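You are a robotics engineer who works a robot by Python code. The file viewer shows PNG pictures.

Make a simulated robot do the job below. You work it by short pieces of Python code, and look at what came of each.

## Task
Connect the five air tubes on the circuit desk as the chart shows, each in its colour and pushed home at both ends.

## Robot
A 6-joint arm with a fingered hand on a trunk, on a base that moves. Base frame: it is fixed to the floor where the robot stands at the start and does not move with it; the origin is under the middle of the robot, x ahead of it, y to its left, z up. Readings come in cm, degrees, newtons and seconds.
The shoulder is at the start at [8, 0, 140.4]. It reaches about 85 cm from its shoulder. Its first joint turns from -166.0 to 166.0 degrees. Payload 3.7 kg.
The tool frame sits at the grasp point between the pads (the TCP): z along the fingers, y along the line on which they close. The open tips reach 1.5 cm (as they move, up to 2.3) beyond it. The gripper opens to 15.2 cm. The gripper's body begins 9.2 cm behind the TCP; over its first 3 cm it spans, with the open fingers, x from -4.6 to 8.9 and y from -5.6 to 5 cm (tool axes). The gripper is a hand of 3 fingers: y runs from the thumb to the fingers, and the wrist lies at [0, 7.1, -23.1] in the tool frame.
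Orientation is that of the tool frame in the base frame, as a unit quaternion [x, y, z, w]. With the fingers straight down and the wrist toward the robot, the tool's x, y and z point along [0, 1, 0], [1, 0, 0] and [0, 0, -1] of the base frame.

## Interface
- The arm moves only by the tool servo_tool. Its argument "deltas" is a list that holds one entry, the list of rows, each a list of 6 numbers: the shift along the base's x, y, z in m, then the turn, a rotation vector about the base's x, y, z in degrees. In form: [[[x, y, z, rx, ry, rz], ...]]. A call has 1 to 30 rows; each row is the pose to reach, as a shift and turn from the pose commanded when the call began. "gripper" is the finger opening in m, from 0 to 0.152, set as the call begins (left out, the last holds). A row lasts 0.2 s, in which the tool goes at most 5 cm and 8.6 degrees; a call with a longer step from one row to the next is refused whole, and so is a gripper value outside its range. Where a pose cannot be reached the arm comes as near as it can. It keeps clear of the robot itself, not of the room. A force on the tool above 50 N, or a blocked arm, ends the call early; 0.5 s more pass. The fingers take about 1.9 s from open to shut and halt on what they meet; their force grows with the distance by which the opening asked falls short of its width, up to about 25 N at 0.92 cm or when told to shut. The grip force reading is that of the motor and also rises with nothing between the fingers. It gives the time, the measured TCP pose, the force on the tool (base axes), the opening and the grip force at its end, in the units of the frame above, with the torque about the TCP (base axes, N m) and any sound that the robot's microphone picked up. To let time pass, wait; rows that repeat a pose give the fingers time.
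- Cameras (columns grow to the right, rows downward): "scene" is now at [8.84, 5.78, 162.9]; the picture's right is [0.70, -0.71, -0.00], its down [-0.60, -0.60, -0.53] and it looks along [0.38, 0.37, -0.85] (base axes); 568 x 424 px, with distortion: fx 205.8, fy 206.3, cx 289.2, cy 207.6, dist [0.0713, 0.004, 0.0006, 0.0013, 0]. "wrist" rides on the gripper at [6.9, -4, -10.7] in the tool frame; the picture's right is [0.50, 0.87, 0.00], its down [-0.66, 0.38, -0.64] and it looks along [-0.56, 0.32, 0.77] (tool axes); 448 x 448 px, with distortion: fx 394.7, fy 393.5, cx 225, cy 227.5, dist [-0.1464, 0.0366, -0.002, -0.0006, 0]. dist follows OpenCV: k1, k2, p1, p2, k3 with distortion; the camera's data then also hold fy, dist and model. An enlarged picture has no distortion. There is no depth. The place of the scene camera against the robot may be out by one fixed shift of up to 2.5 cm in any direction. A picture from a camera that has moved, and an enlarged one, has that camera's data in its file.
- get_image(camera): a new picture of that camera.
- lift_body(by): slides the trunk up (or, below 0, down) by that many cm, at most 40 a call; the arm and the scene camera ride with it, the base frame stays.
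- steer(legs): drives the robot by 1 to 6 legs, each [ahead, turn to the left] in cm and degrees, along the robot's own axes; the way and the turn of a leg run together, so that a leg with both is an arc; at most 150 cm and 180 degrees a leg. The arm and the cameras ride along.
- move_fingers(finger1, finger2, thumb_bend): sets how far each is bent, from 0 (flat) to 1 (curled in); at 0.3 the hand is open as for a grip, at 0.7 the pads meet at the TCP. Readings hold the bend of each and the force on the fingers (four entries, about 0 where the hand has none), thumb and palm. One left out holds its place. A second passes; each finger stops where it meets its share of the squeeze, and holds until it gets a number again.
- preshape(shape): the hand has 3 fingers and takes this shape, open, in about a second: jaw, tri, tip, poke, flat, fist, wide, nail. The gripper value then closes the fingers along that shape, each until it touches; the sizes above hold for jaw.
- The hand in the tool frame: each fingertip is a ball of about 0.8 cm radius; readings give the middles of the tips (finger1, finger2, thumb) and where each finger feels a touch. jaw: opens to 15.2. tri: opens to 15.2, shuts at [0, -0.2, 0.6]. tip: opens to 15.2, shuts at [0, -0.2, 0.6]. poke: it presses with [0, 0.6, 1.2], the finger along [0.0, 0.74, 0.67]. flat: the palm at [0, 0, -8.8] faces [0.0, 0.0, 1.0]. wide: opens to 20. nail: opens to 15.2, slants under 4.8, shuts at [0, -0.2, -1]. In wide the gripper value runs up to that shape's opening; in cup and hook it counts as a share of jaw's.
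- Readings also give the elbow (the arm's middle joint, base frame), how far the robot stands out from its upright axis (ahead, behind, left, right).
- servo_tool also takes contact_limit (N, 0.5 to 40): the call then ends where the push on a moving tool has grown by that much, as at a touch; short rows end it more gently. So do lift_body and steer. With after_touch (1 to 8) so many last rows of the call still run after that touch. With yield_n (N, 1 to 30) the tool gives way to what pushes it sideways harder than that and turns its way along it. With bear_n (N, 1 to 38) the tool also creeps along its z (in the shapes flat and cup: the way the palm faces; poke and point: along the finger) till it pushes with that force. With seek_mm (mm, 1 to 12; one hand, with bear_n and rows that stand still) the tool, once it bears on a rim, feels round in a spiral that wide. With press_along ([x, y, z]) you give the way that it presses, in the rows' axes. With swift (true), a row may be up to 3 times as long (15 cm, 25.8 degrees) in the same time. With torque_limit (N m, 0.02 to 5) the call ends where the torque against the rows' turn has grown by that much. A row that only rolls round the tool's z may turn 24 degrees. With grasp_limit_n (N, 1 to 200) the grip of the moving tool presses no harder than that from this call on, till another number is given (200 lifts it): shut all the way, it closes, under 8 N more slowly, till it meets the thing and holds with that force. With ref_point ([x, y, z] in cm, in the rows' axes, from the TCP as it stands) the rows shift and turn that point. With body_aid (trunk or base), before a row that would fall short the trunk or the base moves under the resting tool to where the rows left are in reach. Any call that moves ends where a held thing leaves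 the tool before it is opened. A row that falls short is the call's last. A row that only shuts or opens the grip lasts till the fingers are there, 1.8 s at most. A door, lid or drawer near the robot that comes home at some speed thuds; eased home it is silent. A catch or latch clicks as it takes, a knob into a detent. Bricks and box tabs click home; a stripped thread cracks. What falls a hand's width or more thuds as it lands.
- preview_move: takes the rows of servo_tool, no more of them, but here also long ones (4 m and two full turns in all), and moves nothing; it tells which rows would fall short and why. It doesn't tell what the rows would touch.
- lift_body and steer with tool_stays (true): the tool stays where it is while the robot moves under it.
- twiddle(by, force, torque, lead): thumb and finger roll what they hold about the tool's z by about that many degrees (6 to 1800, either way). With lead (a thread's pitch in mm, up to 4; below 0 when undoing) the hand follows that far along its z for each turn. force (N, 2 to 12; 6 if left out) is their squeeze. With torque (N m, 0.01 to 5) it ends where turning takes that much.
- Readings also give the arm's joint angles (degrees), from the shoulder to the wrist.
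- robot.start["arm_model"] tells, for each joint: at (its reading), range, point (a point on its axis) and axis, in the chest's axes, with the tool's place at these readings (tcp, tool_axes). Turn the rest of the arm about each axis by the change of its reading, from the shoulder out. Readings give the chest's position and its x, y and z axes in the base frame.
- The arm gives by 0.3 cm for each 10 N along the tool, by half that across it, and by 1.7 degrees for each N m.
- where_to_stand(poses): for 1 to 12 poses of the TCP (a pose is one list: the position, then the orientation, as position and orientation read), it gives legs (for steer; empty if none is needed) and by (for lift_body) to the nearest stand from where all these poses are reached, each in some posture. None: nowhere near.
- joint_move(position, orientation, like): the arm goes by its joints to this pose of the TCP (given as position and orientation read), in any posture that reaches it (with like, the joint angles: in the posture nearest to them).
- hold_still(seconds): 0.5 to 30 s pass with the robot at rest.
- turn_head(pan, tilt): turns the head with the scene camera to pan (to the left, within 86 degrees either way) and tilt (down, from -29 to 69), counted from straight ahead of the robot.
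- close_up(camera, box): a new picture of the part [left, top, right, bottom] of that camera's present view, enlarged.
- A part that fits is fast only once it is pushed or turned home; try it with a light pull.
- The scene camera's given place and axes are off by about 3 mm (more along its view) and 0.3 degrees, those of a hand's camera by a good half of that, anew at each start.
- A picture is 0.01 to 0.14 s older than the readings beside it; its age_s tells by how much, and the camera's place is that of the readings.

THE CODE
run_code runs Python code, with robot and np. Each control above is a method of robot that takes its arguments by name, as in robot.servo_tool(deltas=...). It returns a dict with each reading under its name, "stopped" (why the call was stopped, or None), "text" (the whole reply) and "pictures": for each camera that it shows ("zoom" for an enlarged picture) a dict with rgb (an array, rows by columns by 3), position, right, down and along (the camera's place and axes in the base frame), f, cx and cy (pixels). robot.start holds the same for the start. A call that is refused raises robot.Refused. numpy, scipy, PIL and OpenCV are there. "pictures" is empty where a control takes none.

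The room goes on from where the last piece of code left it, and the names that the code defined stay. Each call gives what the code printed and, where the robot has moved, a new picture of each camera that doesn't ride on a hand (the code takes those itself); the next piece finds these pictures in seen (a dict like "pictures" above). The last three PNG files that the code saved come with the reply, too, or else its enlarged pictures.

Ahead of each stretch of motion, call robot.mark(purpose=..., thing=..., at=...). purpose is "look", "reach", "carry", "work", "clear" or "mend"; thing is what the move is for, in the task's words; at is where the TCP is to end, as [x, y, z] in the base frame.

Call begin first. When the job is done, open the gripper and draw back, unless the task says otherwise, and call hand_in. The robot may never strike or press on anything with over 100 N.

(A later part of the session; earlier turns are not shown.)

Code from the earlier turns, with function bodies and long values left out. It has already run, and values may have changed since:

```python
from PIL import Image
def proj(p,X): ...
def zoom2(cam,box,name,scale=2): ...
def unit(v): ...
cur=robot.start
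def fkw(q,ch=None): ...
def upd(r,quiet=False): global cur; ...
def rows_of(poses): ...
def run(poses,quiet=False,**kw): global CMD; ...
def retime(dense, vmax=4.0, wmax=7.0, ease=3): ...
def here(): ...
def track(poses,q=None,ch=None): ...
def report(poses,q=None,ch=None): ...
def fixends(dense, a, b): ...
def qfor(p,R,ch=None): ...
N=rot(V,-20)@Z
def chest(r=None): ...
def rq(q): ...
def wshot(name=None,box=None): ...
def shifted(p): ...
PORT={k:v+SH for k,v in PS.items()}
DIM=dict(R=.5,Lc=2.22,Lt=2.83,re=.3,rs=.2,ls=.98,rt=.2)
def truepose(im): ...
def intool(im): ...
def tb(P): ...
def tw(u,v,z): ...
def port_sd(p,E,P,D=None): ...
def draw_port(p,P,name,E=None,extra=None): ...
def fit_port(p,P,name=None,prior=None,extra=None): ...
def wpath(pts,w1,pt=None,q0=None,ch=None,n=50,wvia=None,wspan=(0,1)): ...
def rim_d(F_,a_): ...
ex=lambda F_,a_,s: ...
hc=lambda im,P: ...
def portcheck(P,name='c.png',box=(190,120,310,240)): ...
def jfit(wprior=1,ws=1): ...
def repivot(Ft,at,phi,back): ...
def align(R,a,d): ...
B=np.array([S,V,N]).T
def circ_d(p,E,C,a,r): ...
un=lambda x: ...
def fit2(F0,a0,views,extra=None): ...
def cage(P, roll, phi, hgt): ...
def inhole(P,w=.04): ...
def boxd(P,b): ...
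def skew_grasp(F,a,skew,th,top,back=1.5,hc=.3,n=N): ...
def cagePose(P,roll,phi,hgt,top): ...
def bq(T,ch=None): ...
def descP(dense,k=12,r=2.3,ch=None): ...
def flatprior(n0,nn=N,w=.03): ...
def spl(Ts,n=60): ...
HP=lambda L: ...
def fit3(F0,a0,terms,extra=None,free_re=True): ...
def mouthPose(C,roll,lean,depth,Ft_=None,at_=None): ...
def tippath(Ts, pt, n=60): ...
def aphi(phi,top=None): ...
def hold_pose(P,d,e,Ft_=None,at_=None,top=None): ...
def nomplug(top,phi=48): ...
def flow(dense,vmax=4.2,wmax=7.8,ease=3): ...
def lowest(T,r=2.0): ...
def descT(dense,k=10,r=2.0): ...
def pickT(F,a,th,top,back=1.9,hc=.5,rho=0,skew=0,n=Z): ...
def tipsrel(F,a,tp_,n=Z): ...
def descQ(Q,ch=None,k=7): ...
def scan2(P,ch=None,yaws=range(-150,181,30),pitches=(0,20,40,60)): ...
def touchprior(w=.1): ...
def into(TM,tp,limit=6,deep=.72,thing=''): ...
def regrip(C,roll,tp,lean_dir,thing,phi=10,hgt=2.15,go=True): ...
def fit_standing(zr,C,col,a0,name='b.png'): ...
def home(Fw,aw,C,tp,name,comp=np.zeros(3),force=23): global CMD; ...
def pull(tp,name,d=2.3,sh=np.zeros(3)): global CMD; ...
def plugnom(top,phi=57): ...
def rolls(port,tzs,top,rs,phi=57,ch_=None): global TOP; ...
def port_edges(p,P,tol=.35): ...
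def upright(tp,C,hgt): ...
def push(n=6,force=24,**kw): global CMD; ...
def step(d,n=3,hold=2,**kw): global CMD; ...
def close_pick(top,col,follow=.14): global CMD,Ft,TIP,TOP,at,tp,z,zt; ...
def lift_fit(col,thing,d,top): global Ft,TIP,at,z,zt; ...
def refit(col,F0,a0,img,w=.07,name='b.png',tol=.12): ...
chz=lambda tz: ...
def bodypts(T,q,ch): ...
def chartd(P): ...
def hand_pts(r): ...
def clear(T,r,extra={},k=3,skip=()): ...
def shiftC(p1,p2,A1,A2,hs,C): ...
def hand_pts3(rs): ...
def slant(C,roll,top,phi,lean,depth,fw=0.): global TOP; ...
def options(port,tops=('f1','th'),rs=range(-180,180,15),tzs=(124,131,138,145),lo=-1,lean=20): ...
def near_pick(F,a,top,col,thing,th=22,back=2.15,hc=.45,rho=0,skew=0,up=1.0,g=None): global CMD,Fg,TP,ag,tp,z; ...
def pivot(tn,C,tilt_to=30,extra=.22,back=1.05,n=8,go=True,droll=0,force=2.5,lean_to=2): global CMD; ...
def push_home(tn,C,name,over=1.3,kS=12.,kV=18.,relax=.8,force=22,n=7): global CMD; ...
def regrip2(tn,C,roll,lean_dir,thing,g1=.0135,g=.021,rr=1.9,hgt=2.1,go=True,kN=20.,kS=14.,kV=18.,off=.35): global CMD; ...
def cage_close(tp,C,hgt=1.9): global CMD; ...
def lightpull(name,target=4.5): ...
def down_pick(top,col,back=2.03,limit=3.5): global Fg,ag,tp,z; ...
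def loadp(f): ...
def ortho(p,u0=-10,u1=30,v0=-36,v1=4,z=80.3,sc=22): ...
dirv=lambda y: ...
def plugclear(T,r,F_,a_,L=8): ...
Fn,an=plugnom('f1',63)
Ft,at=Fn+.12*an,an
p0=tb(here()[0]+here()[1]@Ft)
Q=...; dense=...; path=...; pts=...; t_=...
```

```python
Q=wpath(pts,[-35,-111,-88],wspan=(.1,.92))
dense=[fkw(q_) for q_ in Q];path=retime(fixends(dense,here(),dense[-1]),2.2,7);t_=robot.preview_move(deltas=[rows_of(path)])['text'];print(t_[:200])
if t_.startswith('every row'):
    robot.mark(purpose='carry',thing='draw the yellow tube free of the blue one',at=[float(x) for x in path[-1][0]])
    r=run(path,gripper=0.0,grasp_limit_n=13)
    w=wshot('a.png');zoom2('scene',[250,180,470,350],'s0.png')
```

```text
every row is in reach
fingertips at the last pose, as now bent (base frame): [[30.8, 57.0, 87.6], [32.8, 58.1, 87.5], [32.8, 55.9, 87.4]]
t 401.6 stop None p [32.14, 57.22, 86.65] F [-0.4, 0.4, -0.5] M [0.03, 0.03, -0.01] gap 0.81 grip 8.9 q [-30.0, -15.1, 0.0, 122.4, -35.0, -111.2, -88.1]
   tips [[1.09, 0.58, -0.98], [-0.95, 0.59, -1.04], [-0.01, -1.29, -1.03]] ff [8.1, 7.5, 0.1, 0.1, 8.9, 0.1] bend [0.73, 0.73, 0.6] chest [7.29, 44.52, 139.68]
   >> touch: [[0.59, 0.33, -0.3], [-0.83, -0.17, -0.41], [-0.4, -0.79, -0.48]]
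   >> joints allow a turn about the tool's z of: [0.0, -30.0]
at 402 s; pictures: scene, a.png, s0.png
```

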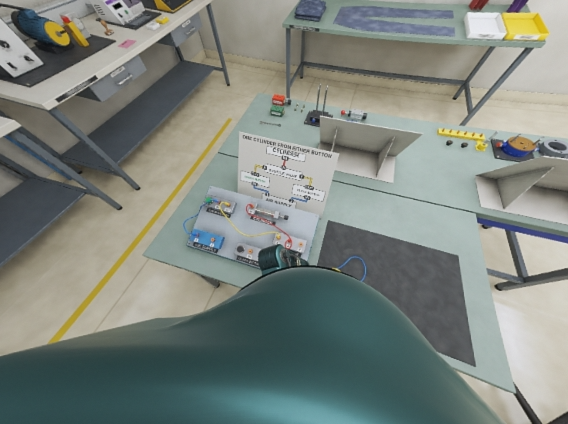

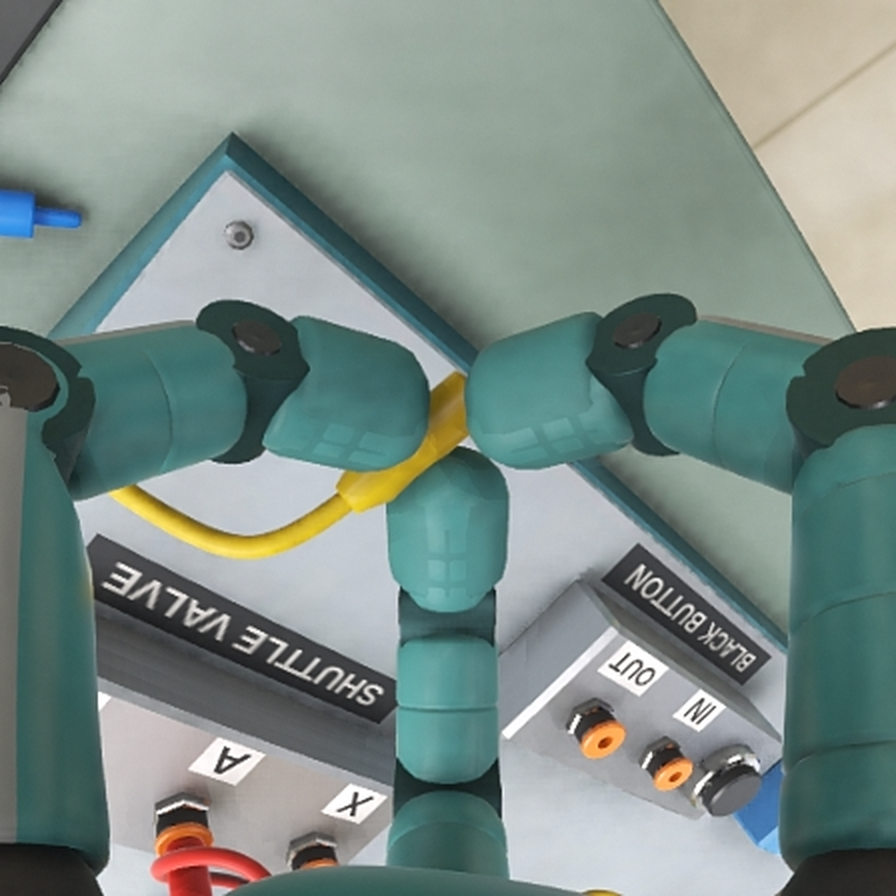

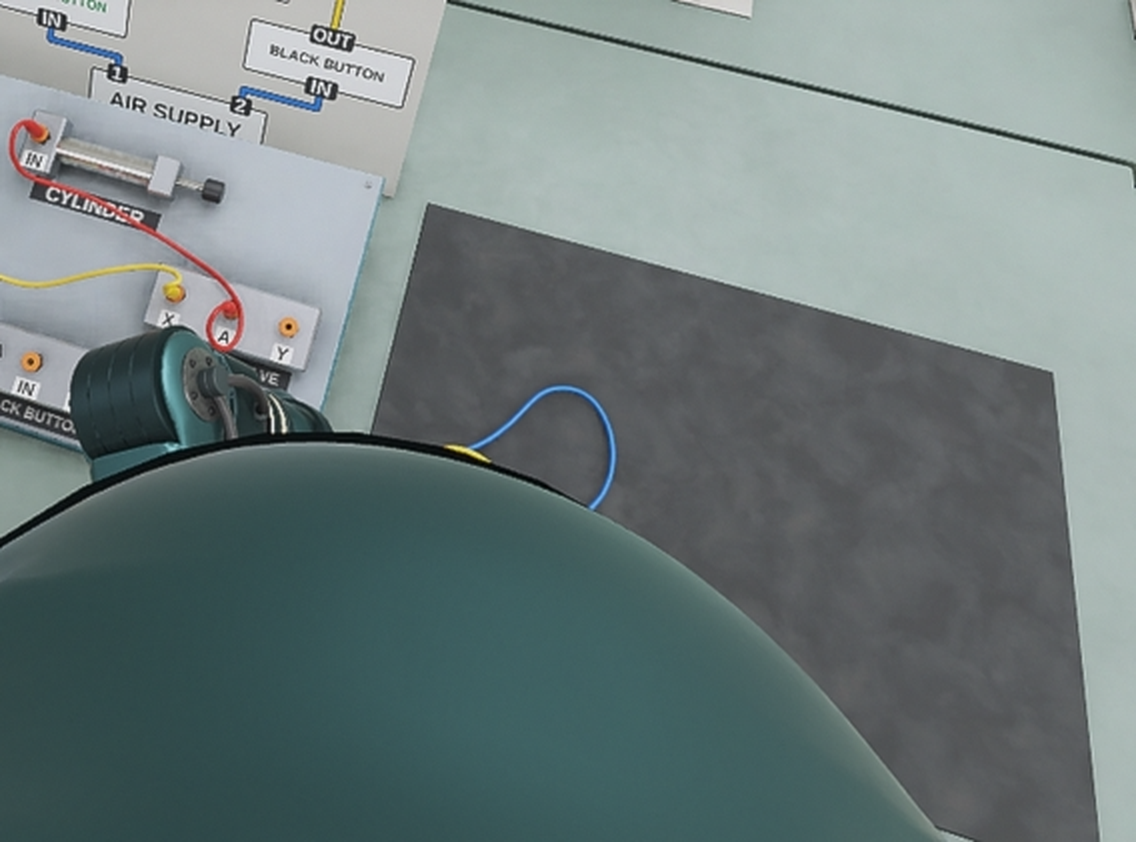

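```python
robot.mark(purpose='look',thing='crossing of the yellow and blue tubes',at=[float(x) for x in cur['position']])
r=upd(robot.turn_head(pan=-70,tilt=62));sc=robot.get_image(camera='scene')['pictures']['scene'];print(tb(sc['position']))
uv=proj(sc,[tw(5,-12,80.3)])[0];print(uv)
zz=zoom2('scene',[int(uv[0]-70),int(uv[1]-55),int(uv[0]+70),int(uv[1]+55)],'s0.png')
Image.fromarray(ortho(shifted(zz),v0=-32,v1=8)).save('a.png')
```

```text
t 403.9 stop None p [32.13, 57.18, 86.65] F [0.0, -0.1, 0.3] M [0.02, 0.03, -0.01] gap 0.81 grip 9.1 q [-29.9, -15.2, 0.0, 122.5, -34.9, -111.1, -88.2]
   tips [[1.09, 0.58, -0.98], [-0.95, 0.59, -1.04], [-0.01, -1.29, -1.03]] ff [8.9, 8.0, 0.0, 0.0, 8.1, 0.0] bend [0.73, 0.73, 0.6] chest [7.29, 44.51, 139.68]
   >> touch: [[0.5, 0.38, -0.24], [-0.8, -0.15, -0.35], [-0.49, -0.78, -0.54]]
[-22.927  -9.347 161.62 ]
[222.902 278.618]
at 404 s; pictures: scene, s0.png, a.png
```

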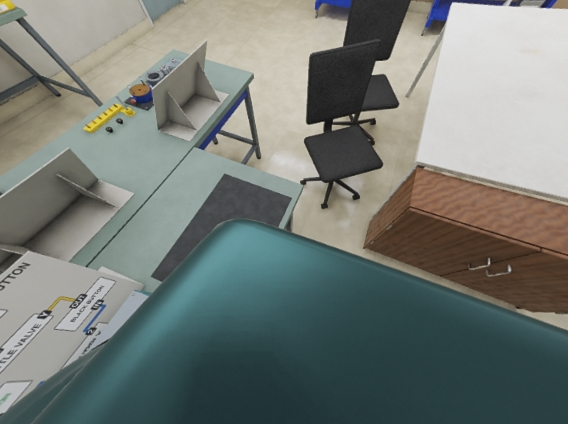

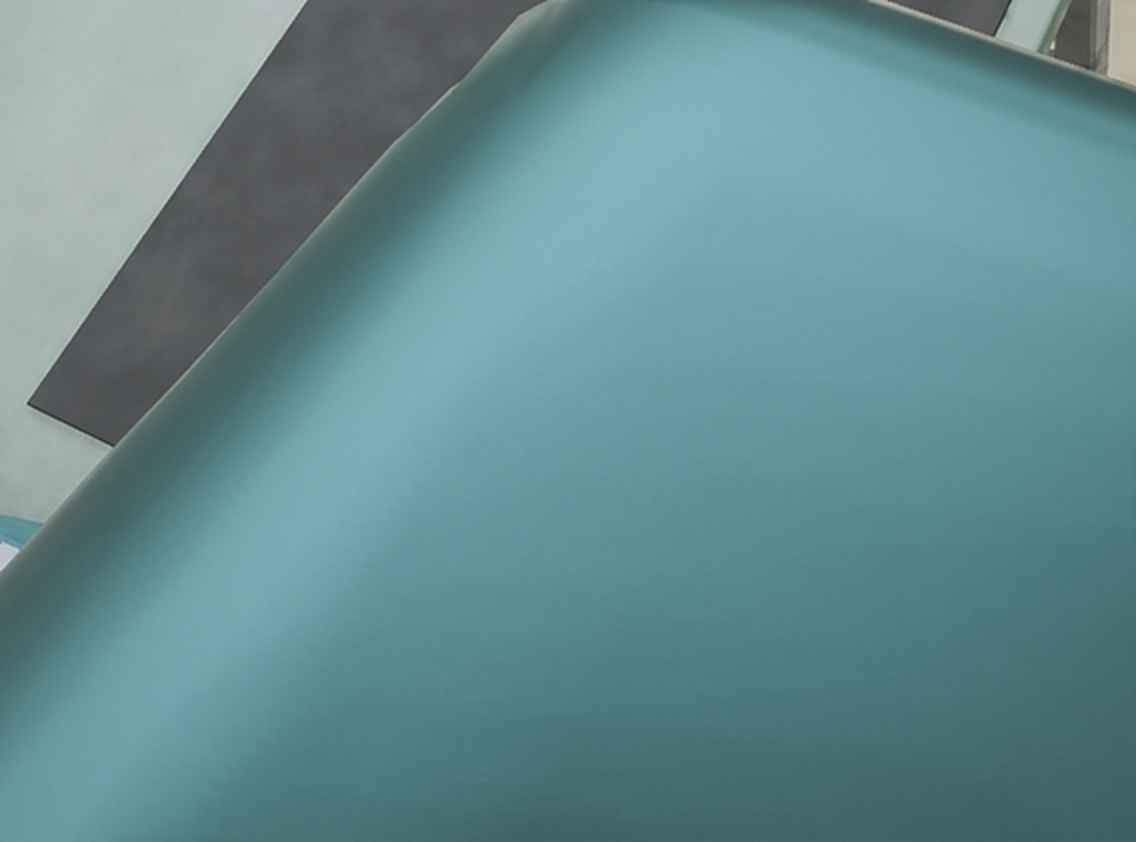

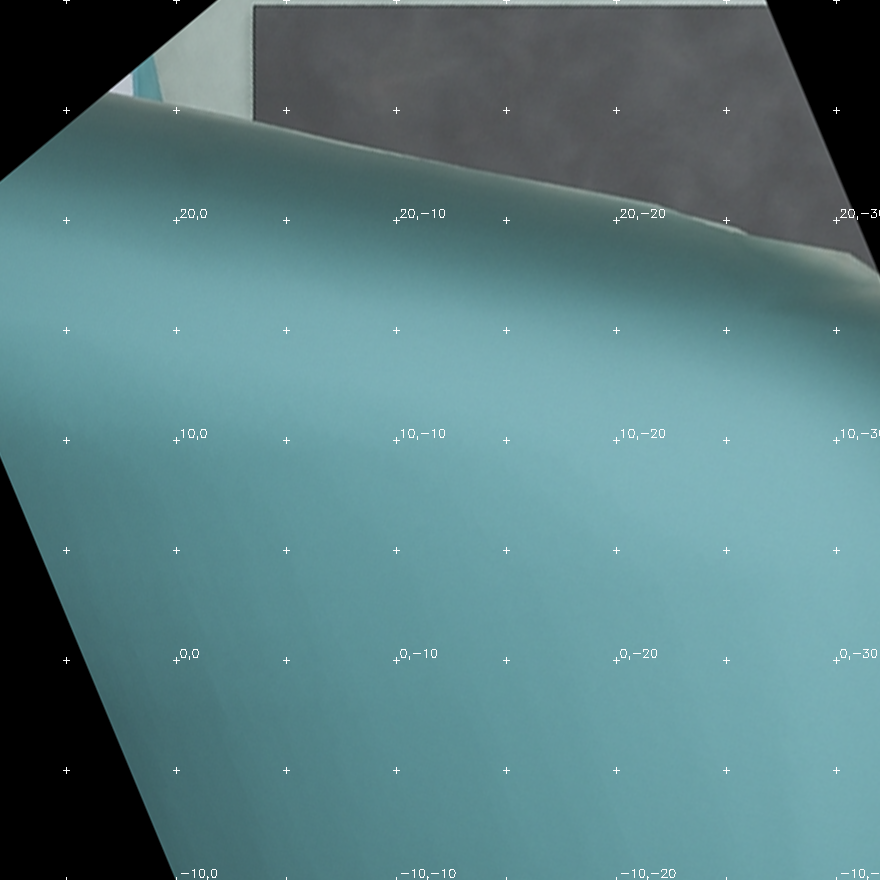

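```python
r=upd(robot.turn_head(pan=5,tilt=45),True);sc=robot.get_image(camera='scene')['pictures']['scene'];print(tb(sc['position']))
uv=proj(sc,[tw(12,-12,80.3)])[0]
zz=zoom2('scene',[int(uv[0]-60),int(uv[1]-45),int(uv[0]+60),int(uv[1]+45)],'s0.png')
Image.fromarray(ortho(shifted(zz),v0=-32,v1=8)).save('a.png')
w=wshot();Image.fromarray(ortho(w,v0=-32,v1=8,z=80.6)).save('b.png')
```

```text
[-16.031  -1.035 164.24 ]
at 406 s; pictures: scene, s0.png, a.png, b.png
```

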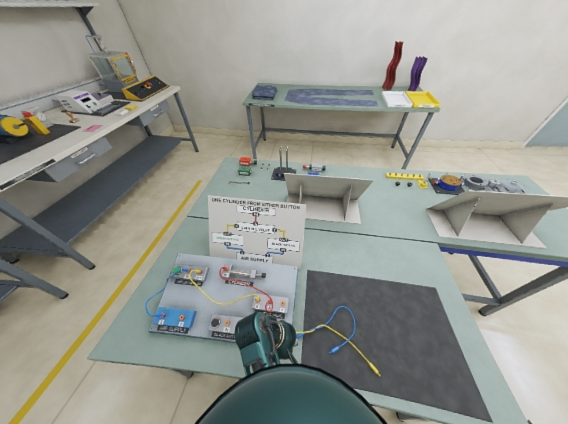

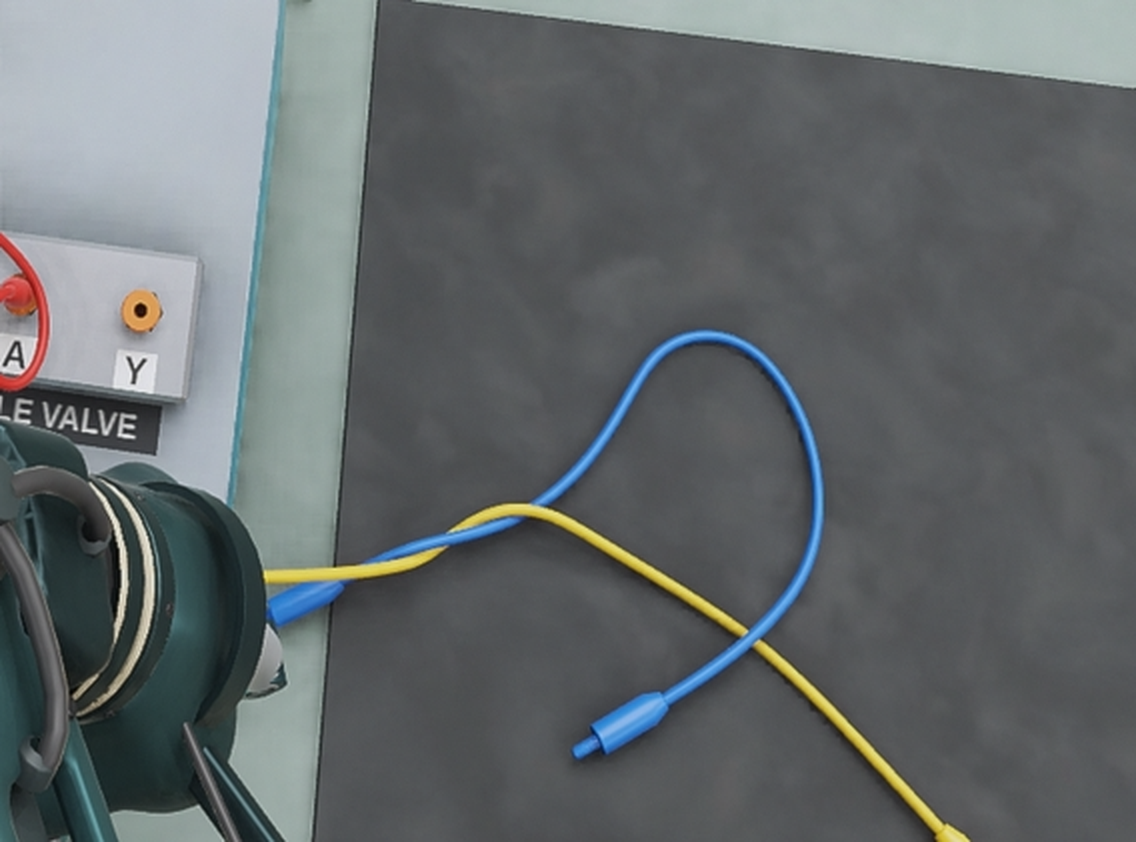

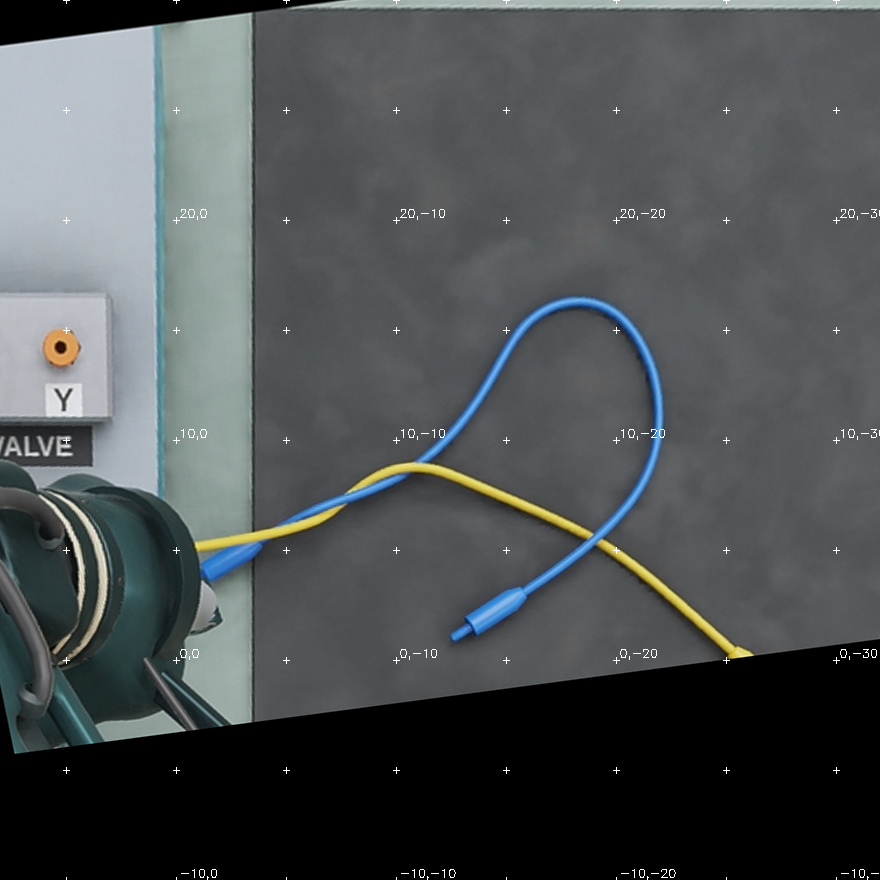

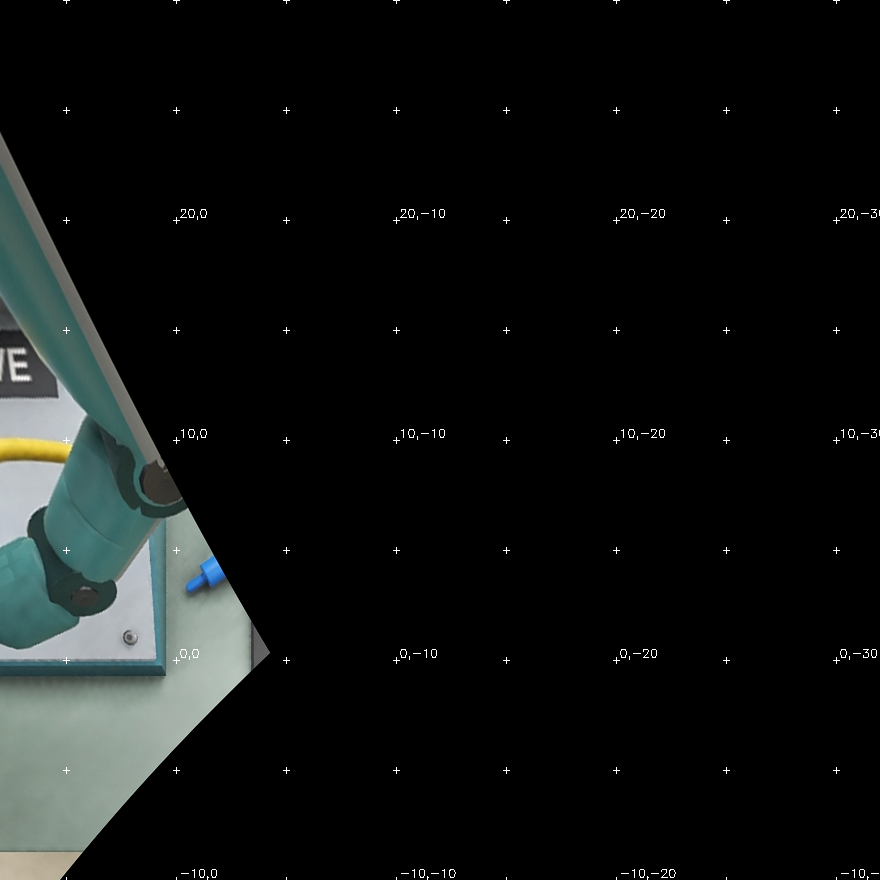

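```python
z=wshot(None,[165,140,285,260]);zt=intool(z)
Ft,at=refit('y',Ft,at,zt,w=.1,name='b.png',tol=.2);TIP=Ft+DIM['ls']*at
C=PORT['Y']+.2*N
for ro in (-75,-85,-95):
    TM=mouthPose(C,ro,20,0);TH=(TM[0]+1.7*N,TM[1]);print(ro,rq(qfor(*TH)),rq(qfor(*TM)),clear((TM[0]-.3*N,TM[1]),1.2,skip=('Y',)),rq(qfor(*cagePose(C,ro,0,2,'f1'))),clear(cagePose(C,ro,0,1.3,'f1'),1.9,skip=('Y',)))
TM=mouthPose(C,-85,20,0);TH=(TM[0]+1.7*N,TM[1]);q1=qfor(*TH);Pend=TH[0]+TH[1]@Ft;print(tb(Pend))
pts=[tw(0,1,90),tw(8,-5,94),tw(15,-5,96),tw(13,0,97),Pend+1.8*N,Pend]
Q=wpath(pts,q1[3:],wspan=(.03,.88),n=70,wvia=[0,-108,20]);descQ(Q,k=14)
dense=[fkw(q_) for q_ in Q];print([clear(T,1.3,k=1)[0] for T in dense[::4]])
```

```text
0.5  0.3 -0.4 -0.3 -1.2 -1.1 -1.   0.6  0.1  1.7  0.7 -2.  -1.2  1.3 -0.8] sd [0.004 0.07  0.033 0.027 0.013]

plug in tool [ 0.542  0.129 -0.066] [0.806 0.428 0.408] phi 65.9 lat -0.16 yaw -1.9
   f1 (fwd,lat,up) [0.262 0.043 1.127]
   f2 (fwd,lat,up) [-1.403  1.063  0.535]
   th (fwd,lat,up) [-1.446 -1.027  0.322]
   touch f1 [0.055 0.173 0.253]
   touch f2 [-1.299  0.522 -0.202]
   touch th [-1.33  -0.347 -0.039]
-75 (28, -1, 99, 78, -95, 121) (27, 0, 94, 77, -93, 117) [(0.09, 'f1k', 'shu'), (1.71, 'thk', 'A'), (2.69, 'f1k', 'panel')] (-3, -18, 125, 27, -58, 131) [(0.99, 'thk', 'A'), (1.72, 'f1t', 'shu'), (3.6, 'thk', 'cyl')]
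-85 (30, -6, 101, 80, -87, 121) (30, -5, 97, 80, -86, 118) [(0.09, 'f1k', 'shu'), (2.2, 'thk', 'A'), (2.69, 'f1k', 'panel')] (-6, -19, 125, 19, -52, 145) [(1.56, 'thk', 'A'), (1.72, 'f1t', 'shu'), (3.64, 'thk', 'cyl')]
-95 (32, -11, 104, 82, -80, 121) (31, -10, 99, 83, -78, 118) [(0.1, 'f1k', 'shu'), (2.55, 'f2k', 'A'), (2.69, 'f1k', 'panel')] (-9, -20, 125, 8, -47, 162) [(1.59, 'f2k', 'A'), (1.72, 'f1t', 'shu'), (3.65, 'thk', 'cyl')]
[ 9.969  4.876 91.99 ]
(-30, -15, 122, -35, -111, -88) plug [-2.4  4.9 86.6] yaw 168 g(fwd,lat,up) [ 0.36 -0.03 -0.93] wrist [ -4.   9. 110.] low z 86.6
(-24, -18, 128, -34, -111, -82) plug [-1.5  3.  88.3] yaw 155 g(fwd,lat,up) [ 0.43 -0.11 -0.9 ] wrist [ -4.   6. 112.] low z 88.3
(-17, -21, 133, -32, -111, -68) plug [-0.2  1.3 89.8] yaw 133 g(fwd,lat,up) [ 0.48 -0.25 -0.84] wrist [ -5.   3. 113.] low z 89.7
(-11, -23, 136, -27, -111, -50) plug [ 1.5 -0.6 91.1] yaw 107 g(fwd,lat,up) [ 0.46 -0.41 -0.79] wrist [ -6.   1. 114.] low z 90.4
(-3, -23, 137, -19, -110, -26) plug [ 4.2 -3.1 92.5] yaw 77 g(fwd,lat,up) [ 0.32 -0.58 -0.75] wrist [ -6.  -1. 114.] low z 91.0
(1, -21, 136, -11, -109, -4) plug [ 6.8 -4.6 93.6] yaw 55 g(fwd,lat,up) [ 0.12 -0.64 -0.76] wrist [ -5.  -2. 114.] low z 91.5
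(3, -17, 134, -1, -108, 18) plug [ 9.6 -5.3 94.5] yaw 35 g(fwd,lat,up) [-0.08 -0.58 -0.81] wrist [ -3.  -2. 115.] low z 92.0
(7, -10, 131, 14, -106, 45) plug [13.6 -5.4 95.4] yaw 9 g(fwd,lat,up) [-0.25 -0.33 -0.91] wrist [  1.  -4. 116.] low z 93.1
(12, -7, 129, 28, -102, 65) plug [15.  -4.9 96.1] yaw -13 g(fwd,lat,up) [-0.25 -0.01 -0.97] wrist [  2.  -6. 116.] low z 94.6
(18, -7, 129, 44, -98, 84) plug [14.3 -2.6 96.7] yaw -30 g(fwd,lat,up) [-0.06  0.31 -0.95] wrist [  2.  -8. 116.] low z 95.5
(25, -8, 125, 62, -93, 104) plug [12.7  0.5 97. ] yaw -41 g(fwd,lat,up) [ 0.32  0.53 -0.78] wrist [  1. -11. 115.] low z 96.1
(30, -8, 117, 75, -89, 116) plug [10.8  3.  95.9] yaw -43 g(fwd,lat,up) [ 0.67  0.51 -0.54] wrist [  1. -13. 110.] low z 94.9
(31, -9, 109, 80, -87, 121) plug [ 9.4  4.7 94.2] yaw -43 g(fwd,lat,up) [ 0.83  0.41 -0.38] wrist [  1. -14. 107.] low z 92.5
(30, -6, 101, 80, -87, 121) plug [10.   4.9 92. ] yaw -44 g(fwd,lat,up) [ 0.87  0.34 -0.35] wrist [  3. -14. 104.] low z 90.3
[(5.17, 'thk', 'panel'), (5.43, 'f2m', 'A'), (6.57, 'f2k', 'shu'), (7.2, 'f2k', 'shu'), (7.79, 'f2t', 'shu'), (7.81, 'f1t', 'shu'), (7.49, 'f1k', 'shu'), (7.82, 'f1k', 'shu'), (6.87, 'thk', 'shu'), (6.06, 'thk', 'shu'), (6.06, 'thl', 'shu'), (6.55, 'thk', 'shu'), (7.58, 'thk', 'Y'), (7.47, 'f2t', 'Y'), (6.72, 'f2t', 'Y'), (5.09, 'f1d', 'Y'), (3.54, 'f1d', 'Y'), (2.07, 'f1d', 'Y')]
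at 406 s; pictures: b.png
```

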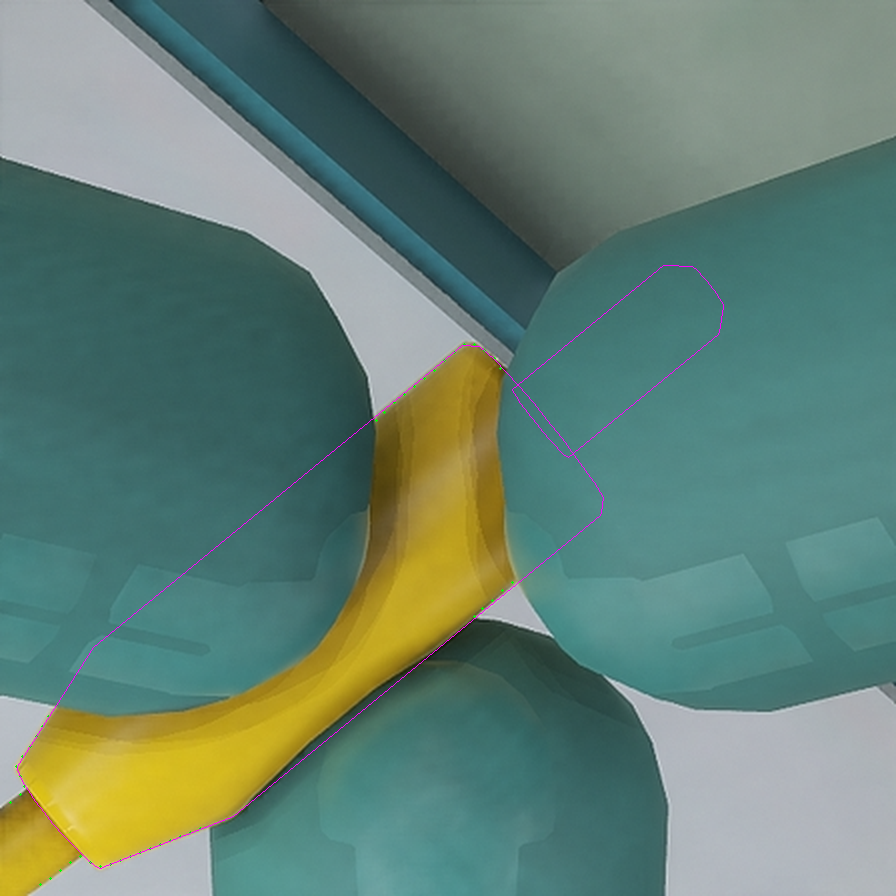

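```python
Fn,an=plugnom('f1',63);Ft,at=np.array([.5,.125,0.0]),unit([.785,.426,.45]);TIP=Ft+DIM['ls']*at
TM=mouthPose(C,-80,21,0);TH=(TM[0]+1.7*N,TM[1]);q1=qfor(*TH);Pend=TH[0]+TH[1]@Ft
pts=[tw(2,1,89.5),tw(10,-5,93),tw(16,-5,95.5),tw(13.5,0,97),Pend+1.8*N,Pend]
Q=wpath(pts,q1[3:],wspan=(.08,.88),n=70,wvia=[0,-109,15]);descQ(Q,k=10)
dense=[fkw(q_) for q_ in Q];print([clear(T,1.3,k=1)[0] for T in dense[::5]])
path=retime(fixends(dense,here(),TH),2.5,7.8);report(path)
pv=[path[i] for i in np.linspace(0,len(path)-1,24).astype(int)]+[TM,slant(C,-80,'f1',28,3,.4),cagePose(C,-80,0,2.1,'f1'),cagePose(C,-80,0,1.2,'f1'),cagePose(C,-80,0,5,'f1'),cagePose(C,-80,0,9,'f1')]
print([rq(q_) for q_ in track(pv)[-6:]]);print(robot.preview_move(deltas=[rows_of(pv)])['text'])
```

```text
(-30, -15, 122, -35, -111, -88) plug [-2.4  4.9 86.5] yaw 168 g(fwd,lat,up) [ 0.41 -0.06 -0.91] wrist [ -4.   9. 110.] low z 86.6
(-21, -15, 127, -34, -111, -85) plug [ 0.1  2.6 88.3] yaw 154 g(fwd,lat,up) [ 0.46 -0.13 -0.88] wrist [ -2.   6. 112.] low z 88.4
(-10, -18, 131, -30, -111, -63) plug [ 3.3 -0.2 90.2] yaw 118 g(fwd,lat,up) [ 0.51 -0.35 -0.78] wrist [ -3.   2. 113.] low z 89.9
(-1, -18, 132, -20, -110, -31) plug [ 7.  -3.5 91.8] yaw 77 g(fwd,lat,up) [ 0.36 -0.58 -0.73] wrist [ -3.  -1. 114.] low z 90.4
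(4, -15, 131, -7, -110, 0) plug [10.5 -5.1 93.2] yaw 47 g(fwd,lat,up) [ 0.08 -0.64 -0.76] wrist [ -1.  -3. 114.] low z 91.1
(7, -7, 127, 12, -107, 38) plug [15.3 -5.3 95. ] yaw 14 g(fwd,lat,up) [-0.2 -0.4 -0.9] wrist [  3.  -4. 115.] low z 92.7
(14, -6, 129, 37, -101, 74) plug [15.2 -3.  96.4] yaw -20 g(fwd,lat,up) [-0.14  0.13 -0.98] wrist [  3.  -7. 117.] low z 95.3
(22, -7, 127, 58, -94, 100) plug [13.1  0.6 96.9] yaw -37 g(fwd,lat,up) [ 0.28  0.47 -0.84] wrist [  2. -10. 115.] low z 96.1
(30, -8, 113, 77, -88, 121) plug [ 9.9  4.2 94.9] yaw -42 g(fwd,lat,up) [ 0.8   0.42 -0.44] wrist [  1. -13. 109.] low z 93.6
(28, -6, 104, 77, -88, 121) plug [ 9.9  4.9 92. ] yaw -43 g(fwd,lat,up) [ 0.86  0.34 -0.39] wrist [  3. -14. 106.] low z 90.5
[(5.17, 'thk', 'panel'), (4.4, 'f2m', 'A'), (4.95, 'f2k', 'shu'), (5.49, 'f2t', 'shu'), (5.92, 'f1t', 'shu'), (5.91, 'f1k', 'shu'), (6.48, 'f1k', 'shu'), (5.64, 'thm', 'shu'), (5.4, 'thm', 'Y'), (6.24, 'thk', 'shu'), (7.24, 'thk', 'A'), (6.83, 'f2t', 'Y'), (5.09, 'tht', 'A'), (3.33, 'tht', 'A')]
40 rows; qmin [ -29.  -18.  104.  -35. -111.  -88.] qmax [ 30.  -6. 132.  77. -88. 121.] end [ 28.  -6. 104.  77. -88. 121.] maxstep 7.7
[(28, -5, 100, 77, -87, 117), (21, -12, 113, 63, -74, 117), (-4, -19, 125, 24, -55, 137), (-4, -18, 123, 24, -53, 136), (-5, -19, 132, 22, -60, 140), (-5, -19, 141, 20, -68, 144)]
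would fall short: row 16, 17, 18, 19, 20, 21, 22, 23, 24, 25, 26, 27, 28, 29, 30 (row 16: joint 5 at its end (1 is at the shoulder); short by 1.3 cm and 324.0 degrees; another posture of the arm reaches the last pose; with body_aid the robot looks for a place from which the rows are in reach)
fingertips at the last pose, as now bent (base frame): [[42.3, 57.6, 98.1], [40.8, 59.0, 97.7], [42.6, 59.8, 98.4]]
at 406 s; pictures: scene
```

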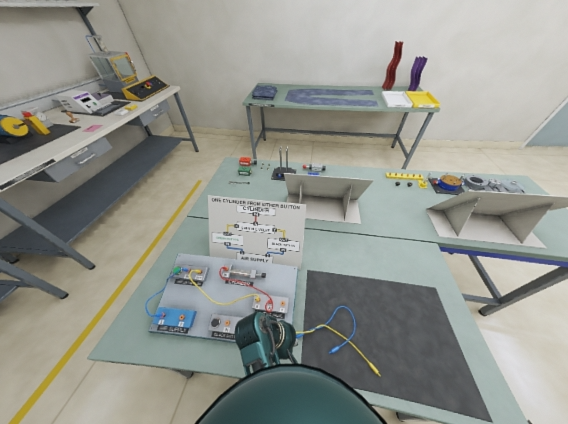

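```python
rw=np.array(rows_of(pv));print(np.round(rw[12:19,3:]),np.round(np.linalg.norm(rw[:,3:],axis=1)))
def rows_un(poses):
    rw=np.array(rows_of(poses));prev=np.zeros(3)
    for x in rw:
        v=x[3:];n_=np.linalg.norm(v)
        if n_>1e-6:
            c=[v,v*(1-360/n_)];x[3:]=min(c,key=lambda y:np.linalg.norm(y-prev))
        prev=x[3:].copy()
    return rw.tolist()
print(robot.preview_move(deltas=[rows_un(pv)])['text'])
```

```text
[[  50.  -19. -138.]
 [  54.  -12. -153.]
 [  55.   -7. -160.]
 [ -53.   -5.  170.]
 [ -43.  -18.  159.]
 [ -37.  -24.  154.]
 [ -25.  -34.  144.]] [  1.   4.  17.  33.  41.  56.  72.  80.  95. 111. 118. 133. 148. 162. 169. 178. 166. 160. 150. 140. 136. 128. 124. 123. 123. 118. 114. 114. 114. 114.]
every row is in reach
fingertips at the last pose, as now bent (base frame): [[42.3, 57.6, 98.1], [40.8, 59.0, 97.7], [42.6, 59.8, 98.4]]
at 406 s; pictures: scene
```

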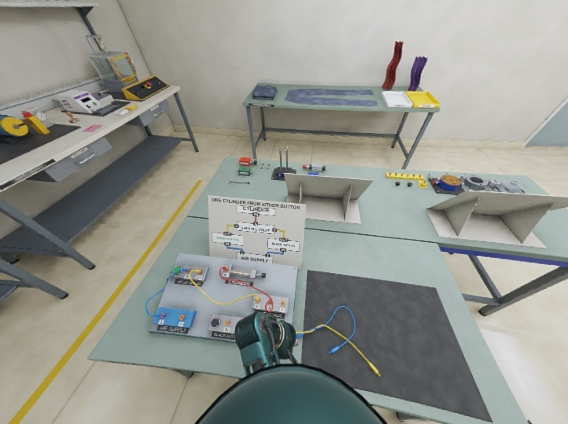

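```python
robot.mark(purpose='carry',thing='yellow tube to shuttle valve Y',at=[float(x) for x in TH[0]])
r=run(path[:20],gripper=0.0,grasp_limit_n=13)
def sz(u,v,name='s0.png',hw=70,z=82):
    sc=robot.get_image(camera='scene')['pictures']['scene'];uv=proj(sc,[tw(u,v,z)])[0];hh=int(hw*.75);x,y=int(np.clip(uv[0],hw,567-hw)),int(np.clip(uv[1],hh,423-hh))
    return zoom2('scene',[x-hw,y-hh,x+hw,y+hh],name)
w=wshot('a.png');zz=sz(8,-10)
```

```text
t 410.2 stop None p [49.59, 49.79, 94.25] F [0.6, -1.0, -0.2] M [0.0, -0.01, -0.02] gap 0.84 grip 9.1 q [5.8, -9.6, 0.0, 128.1, 5.7, -108.8, 25.6]
   tips [[1.09, 0.58, -0.98], [-0.95, 0.59, -1.04], [-0.01, -1.29, -1.03]] ff [8.0, 8.4, 0.0, 0.1, 8.7, 0.1] bend [0.73, 0.73, 0.6] chest [7.31, 44.51, 139.68]
   >> touch: [[0.59, 0.4, -0.35], [-0.76, -0.08, -0.44], [-0.36, -0.75, -0.51]]
   >> joints allow a turn about the tool's z of: [70.0, -150.0]
at 410 s; pictures: scene, a.png, s0.png
```

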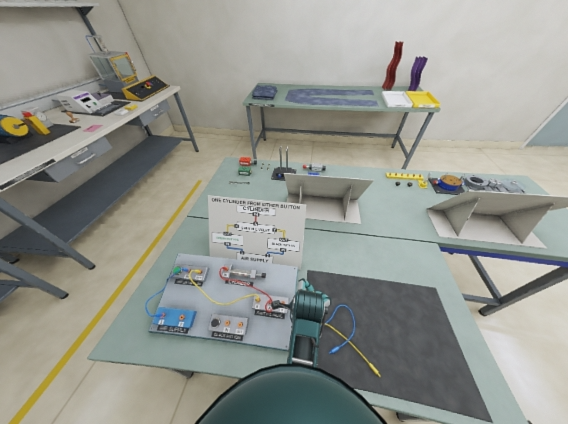

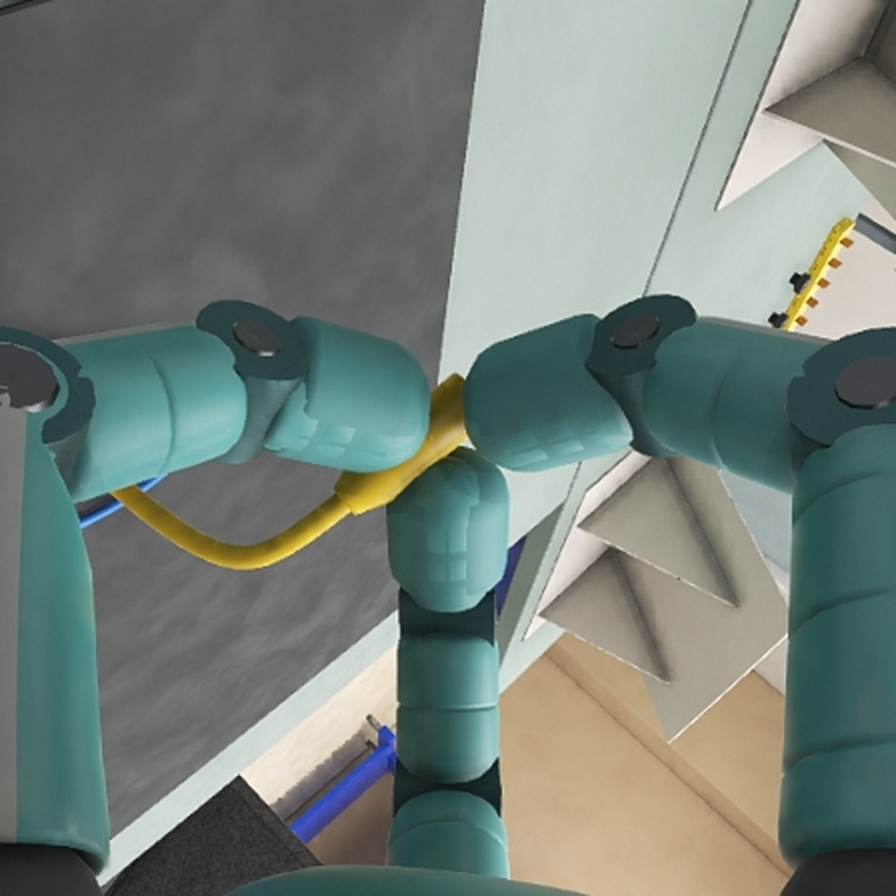

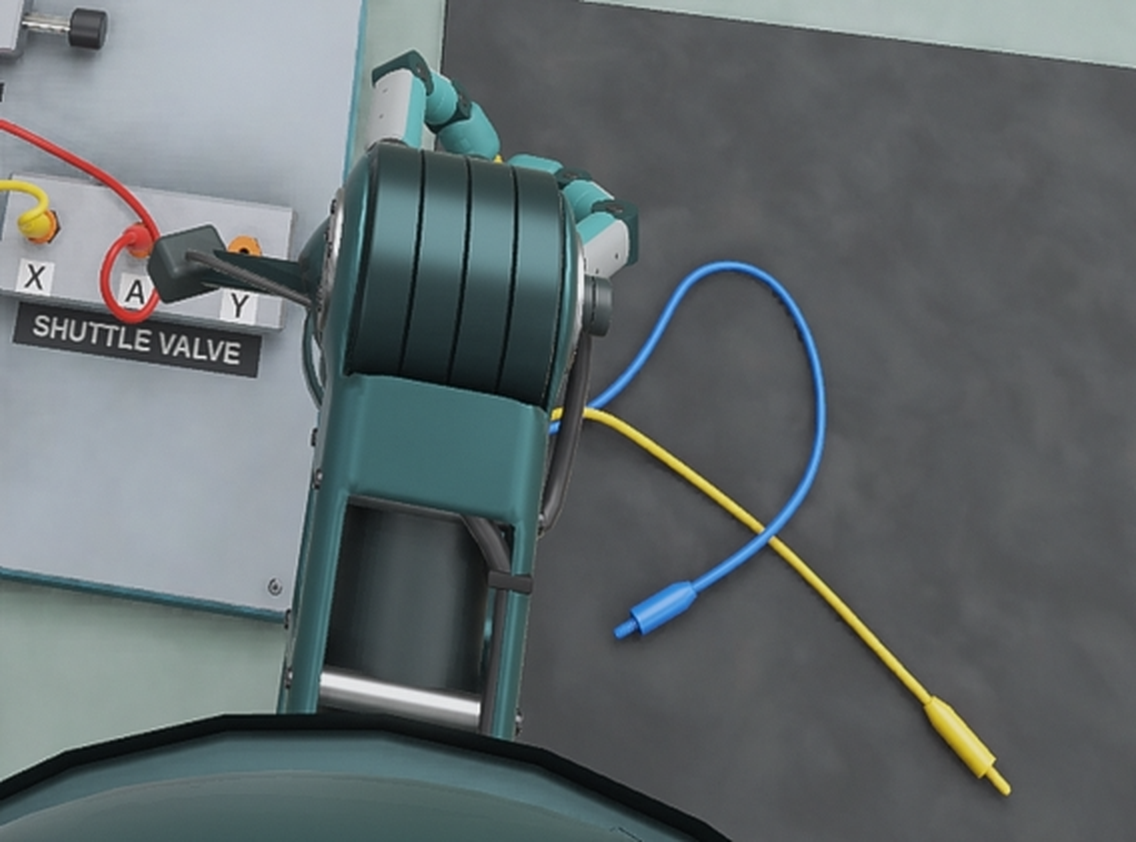

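```python
r=run(path[20:])
w=wshot('a.png');zz=sz(8,-6)
```

```text
t 414.7 stop None p [43.45, 59.82, 92.28] F [0.2, 0.2, -1.4] M [0.01, 0.02, -0.01] gap 0.79 grip 8.8 q [28.2, -5.8, 0.0, 104.0, 76.9, -87.9, 120.4]
   tips [[1.09, 0.58, -0.98], [-0.95, 0.59, -1.04], [0.01, -1.18, -1.01]] ff [8.7, 7.6, 0.0, 0.0, 8.7, 0.0] bend [0.73, 0.73, 0.6] chest [7.28, 44.5, 139.68]
   >> touch: [[0.61, 0.38, -0.23], [-0.77, -0.09, -0.45], [-0.36, -0.78, -0.47]]
   >> joints allow a turn about the tool's z of: [40.0, -40.0]
at 415 s; pictures: scene, a.png, s0.png
```

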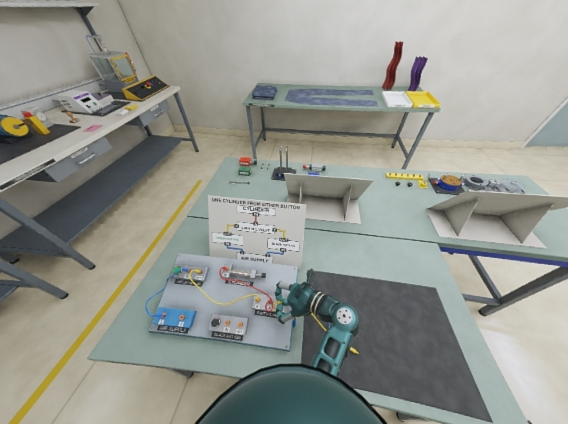

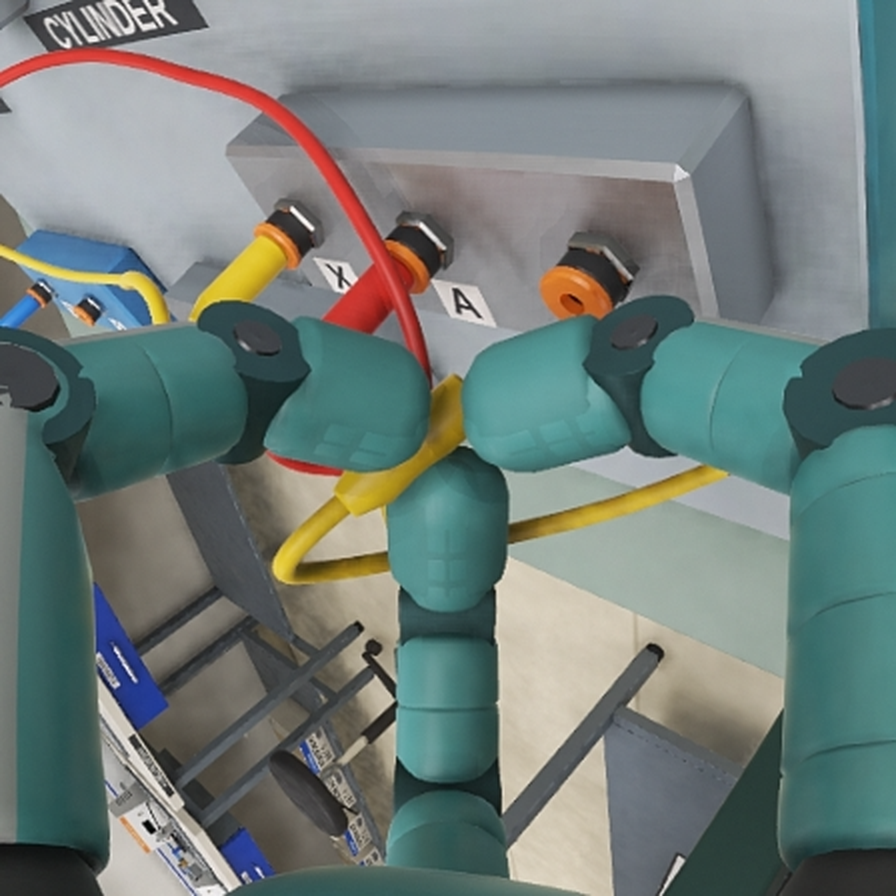

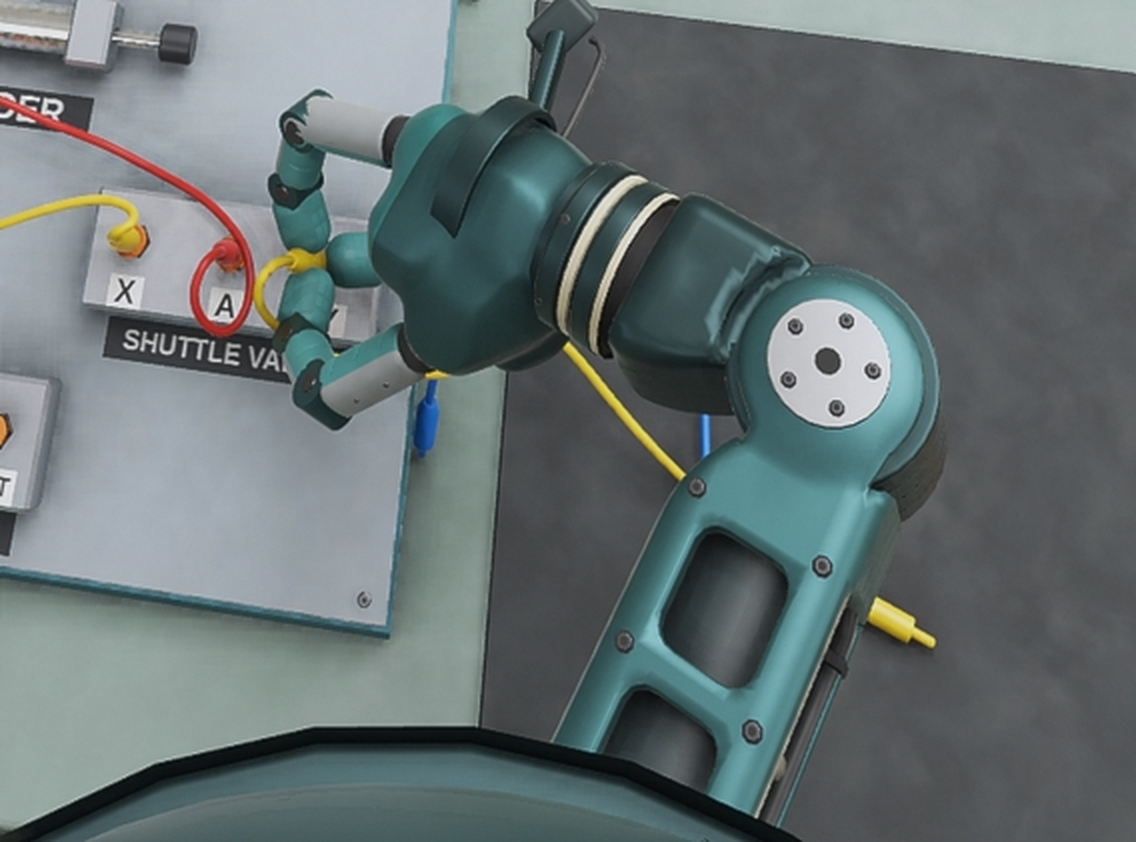

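```python
z1=wshot('a.png',[160,225,205,270]);z2=wshot('c.png',[205,175,250,220]);zp=wshot(None,[258,104,328,174]);tp=truepose(zp)
Pp=fit_port(zp,PORT['Y'],'b.png');print((Pp-PORT['Y'])@B)
```

```text
port [44.743 59.199 89.61 ] moved [-0.074 -0.206  0.242] n 396 rms 0.79 sd 0.026
[-0.025 -0.187  0.267]
at 415 s; pictures: a.png, c.png, b.png
```

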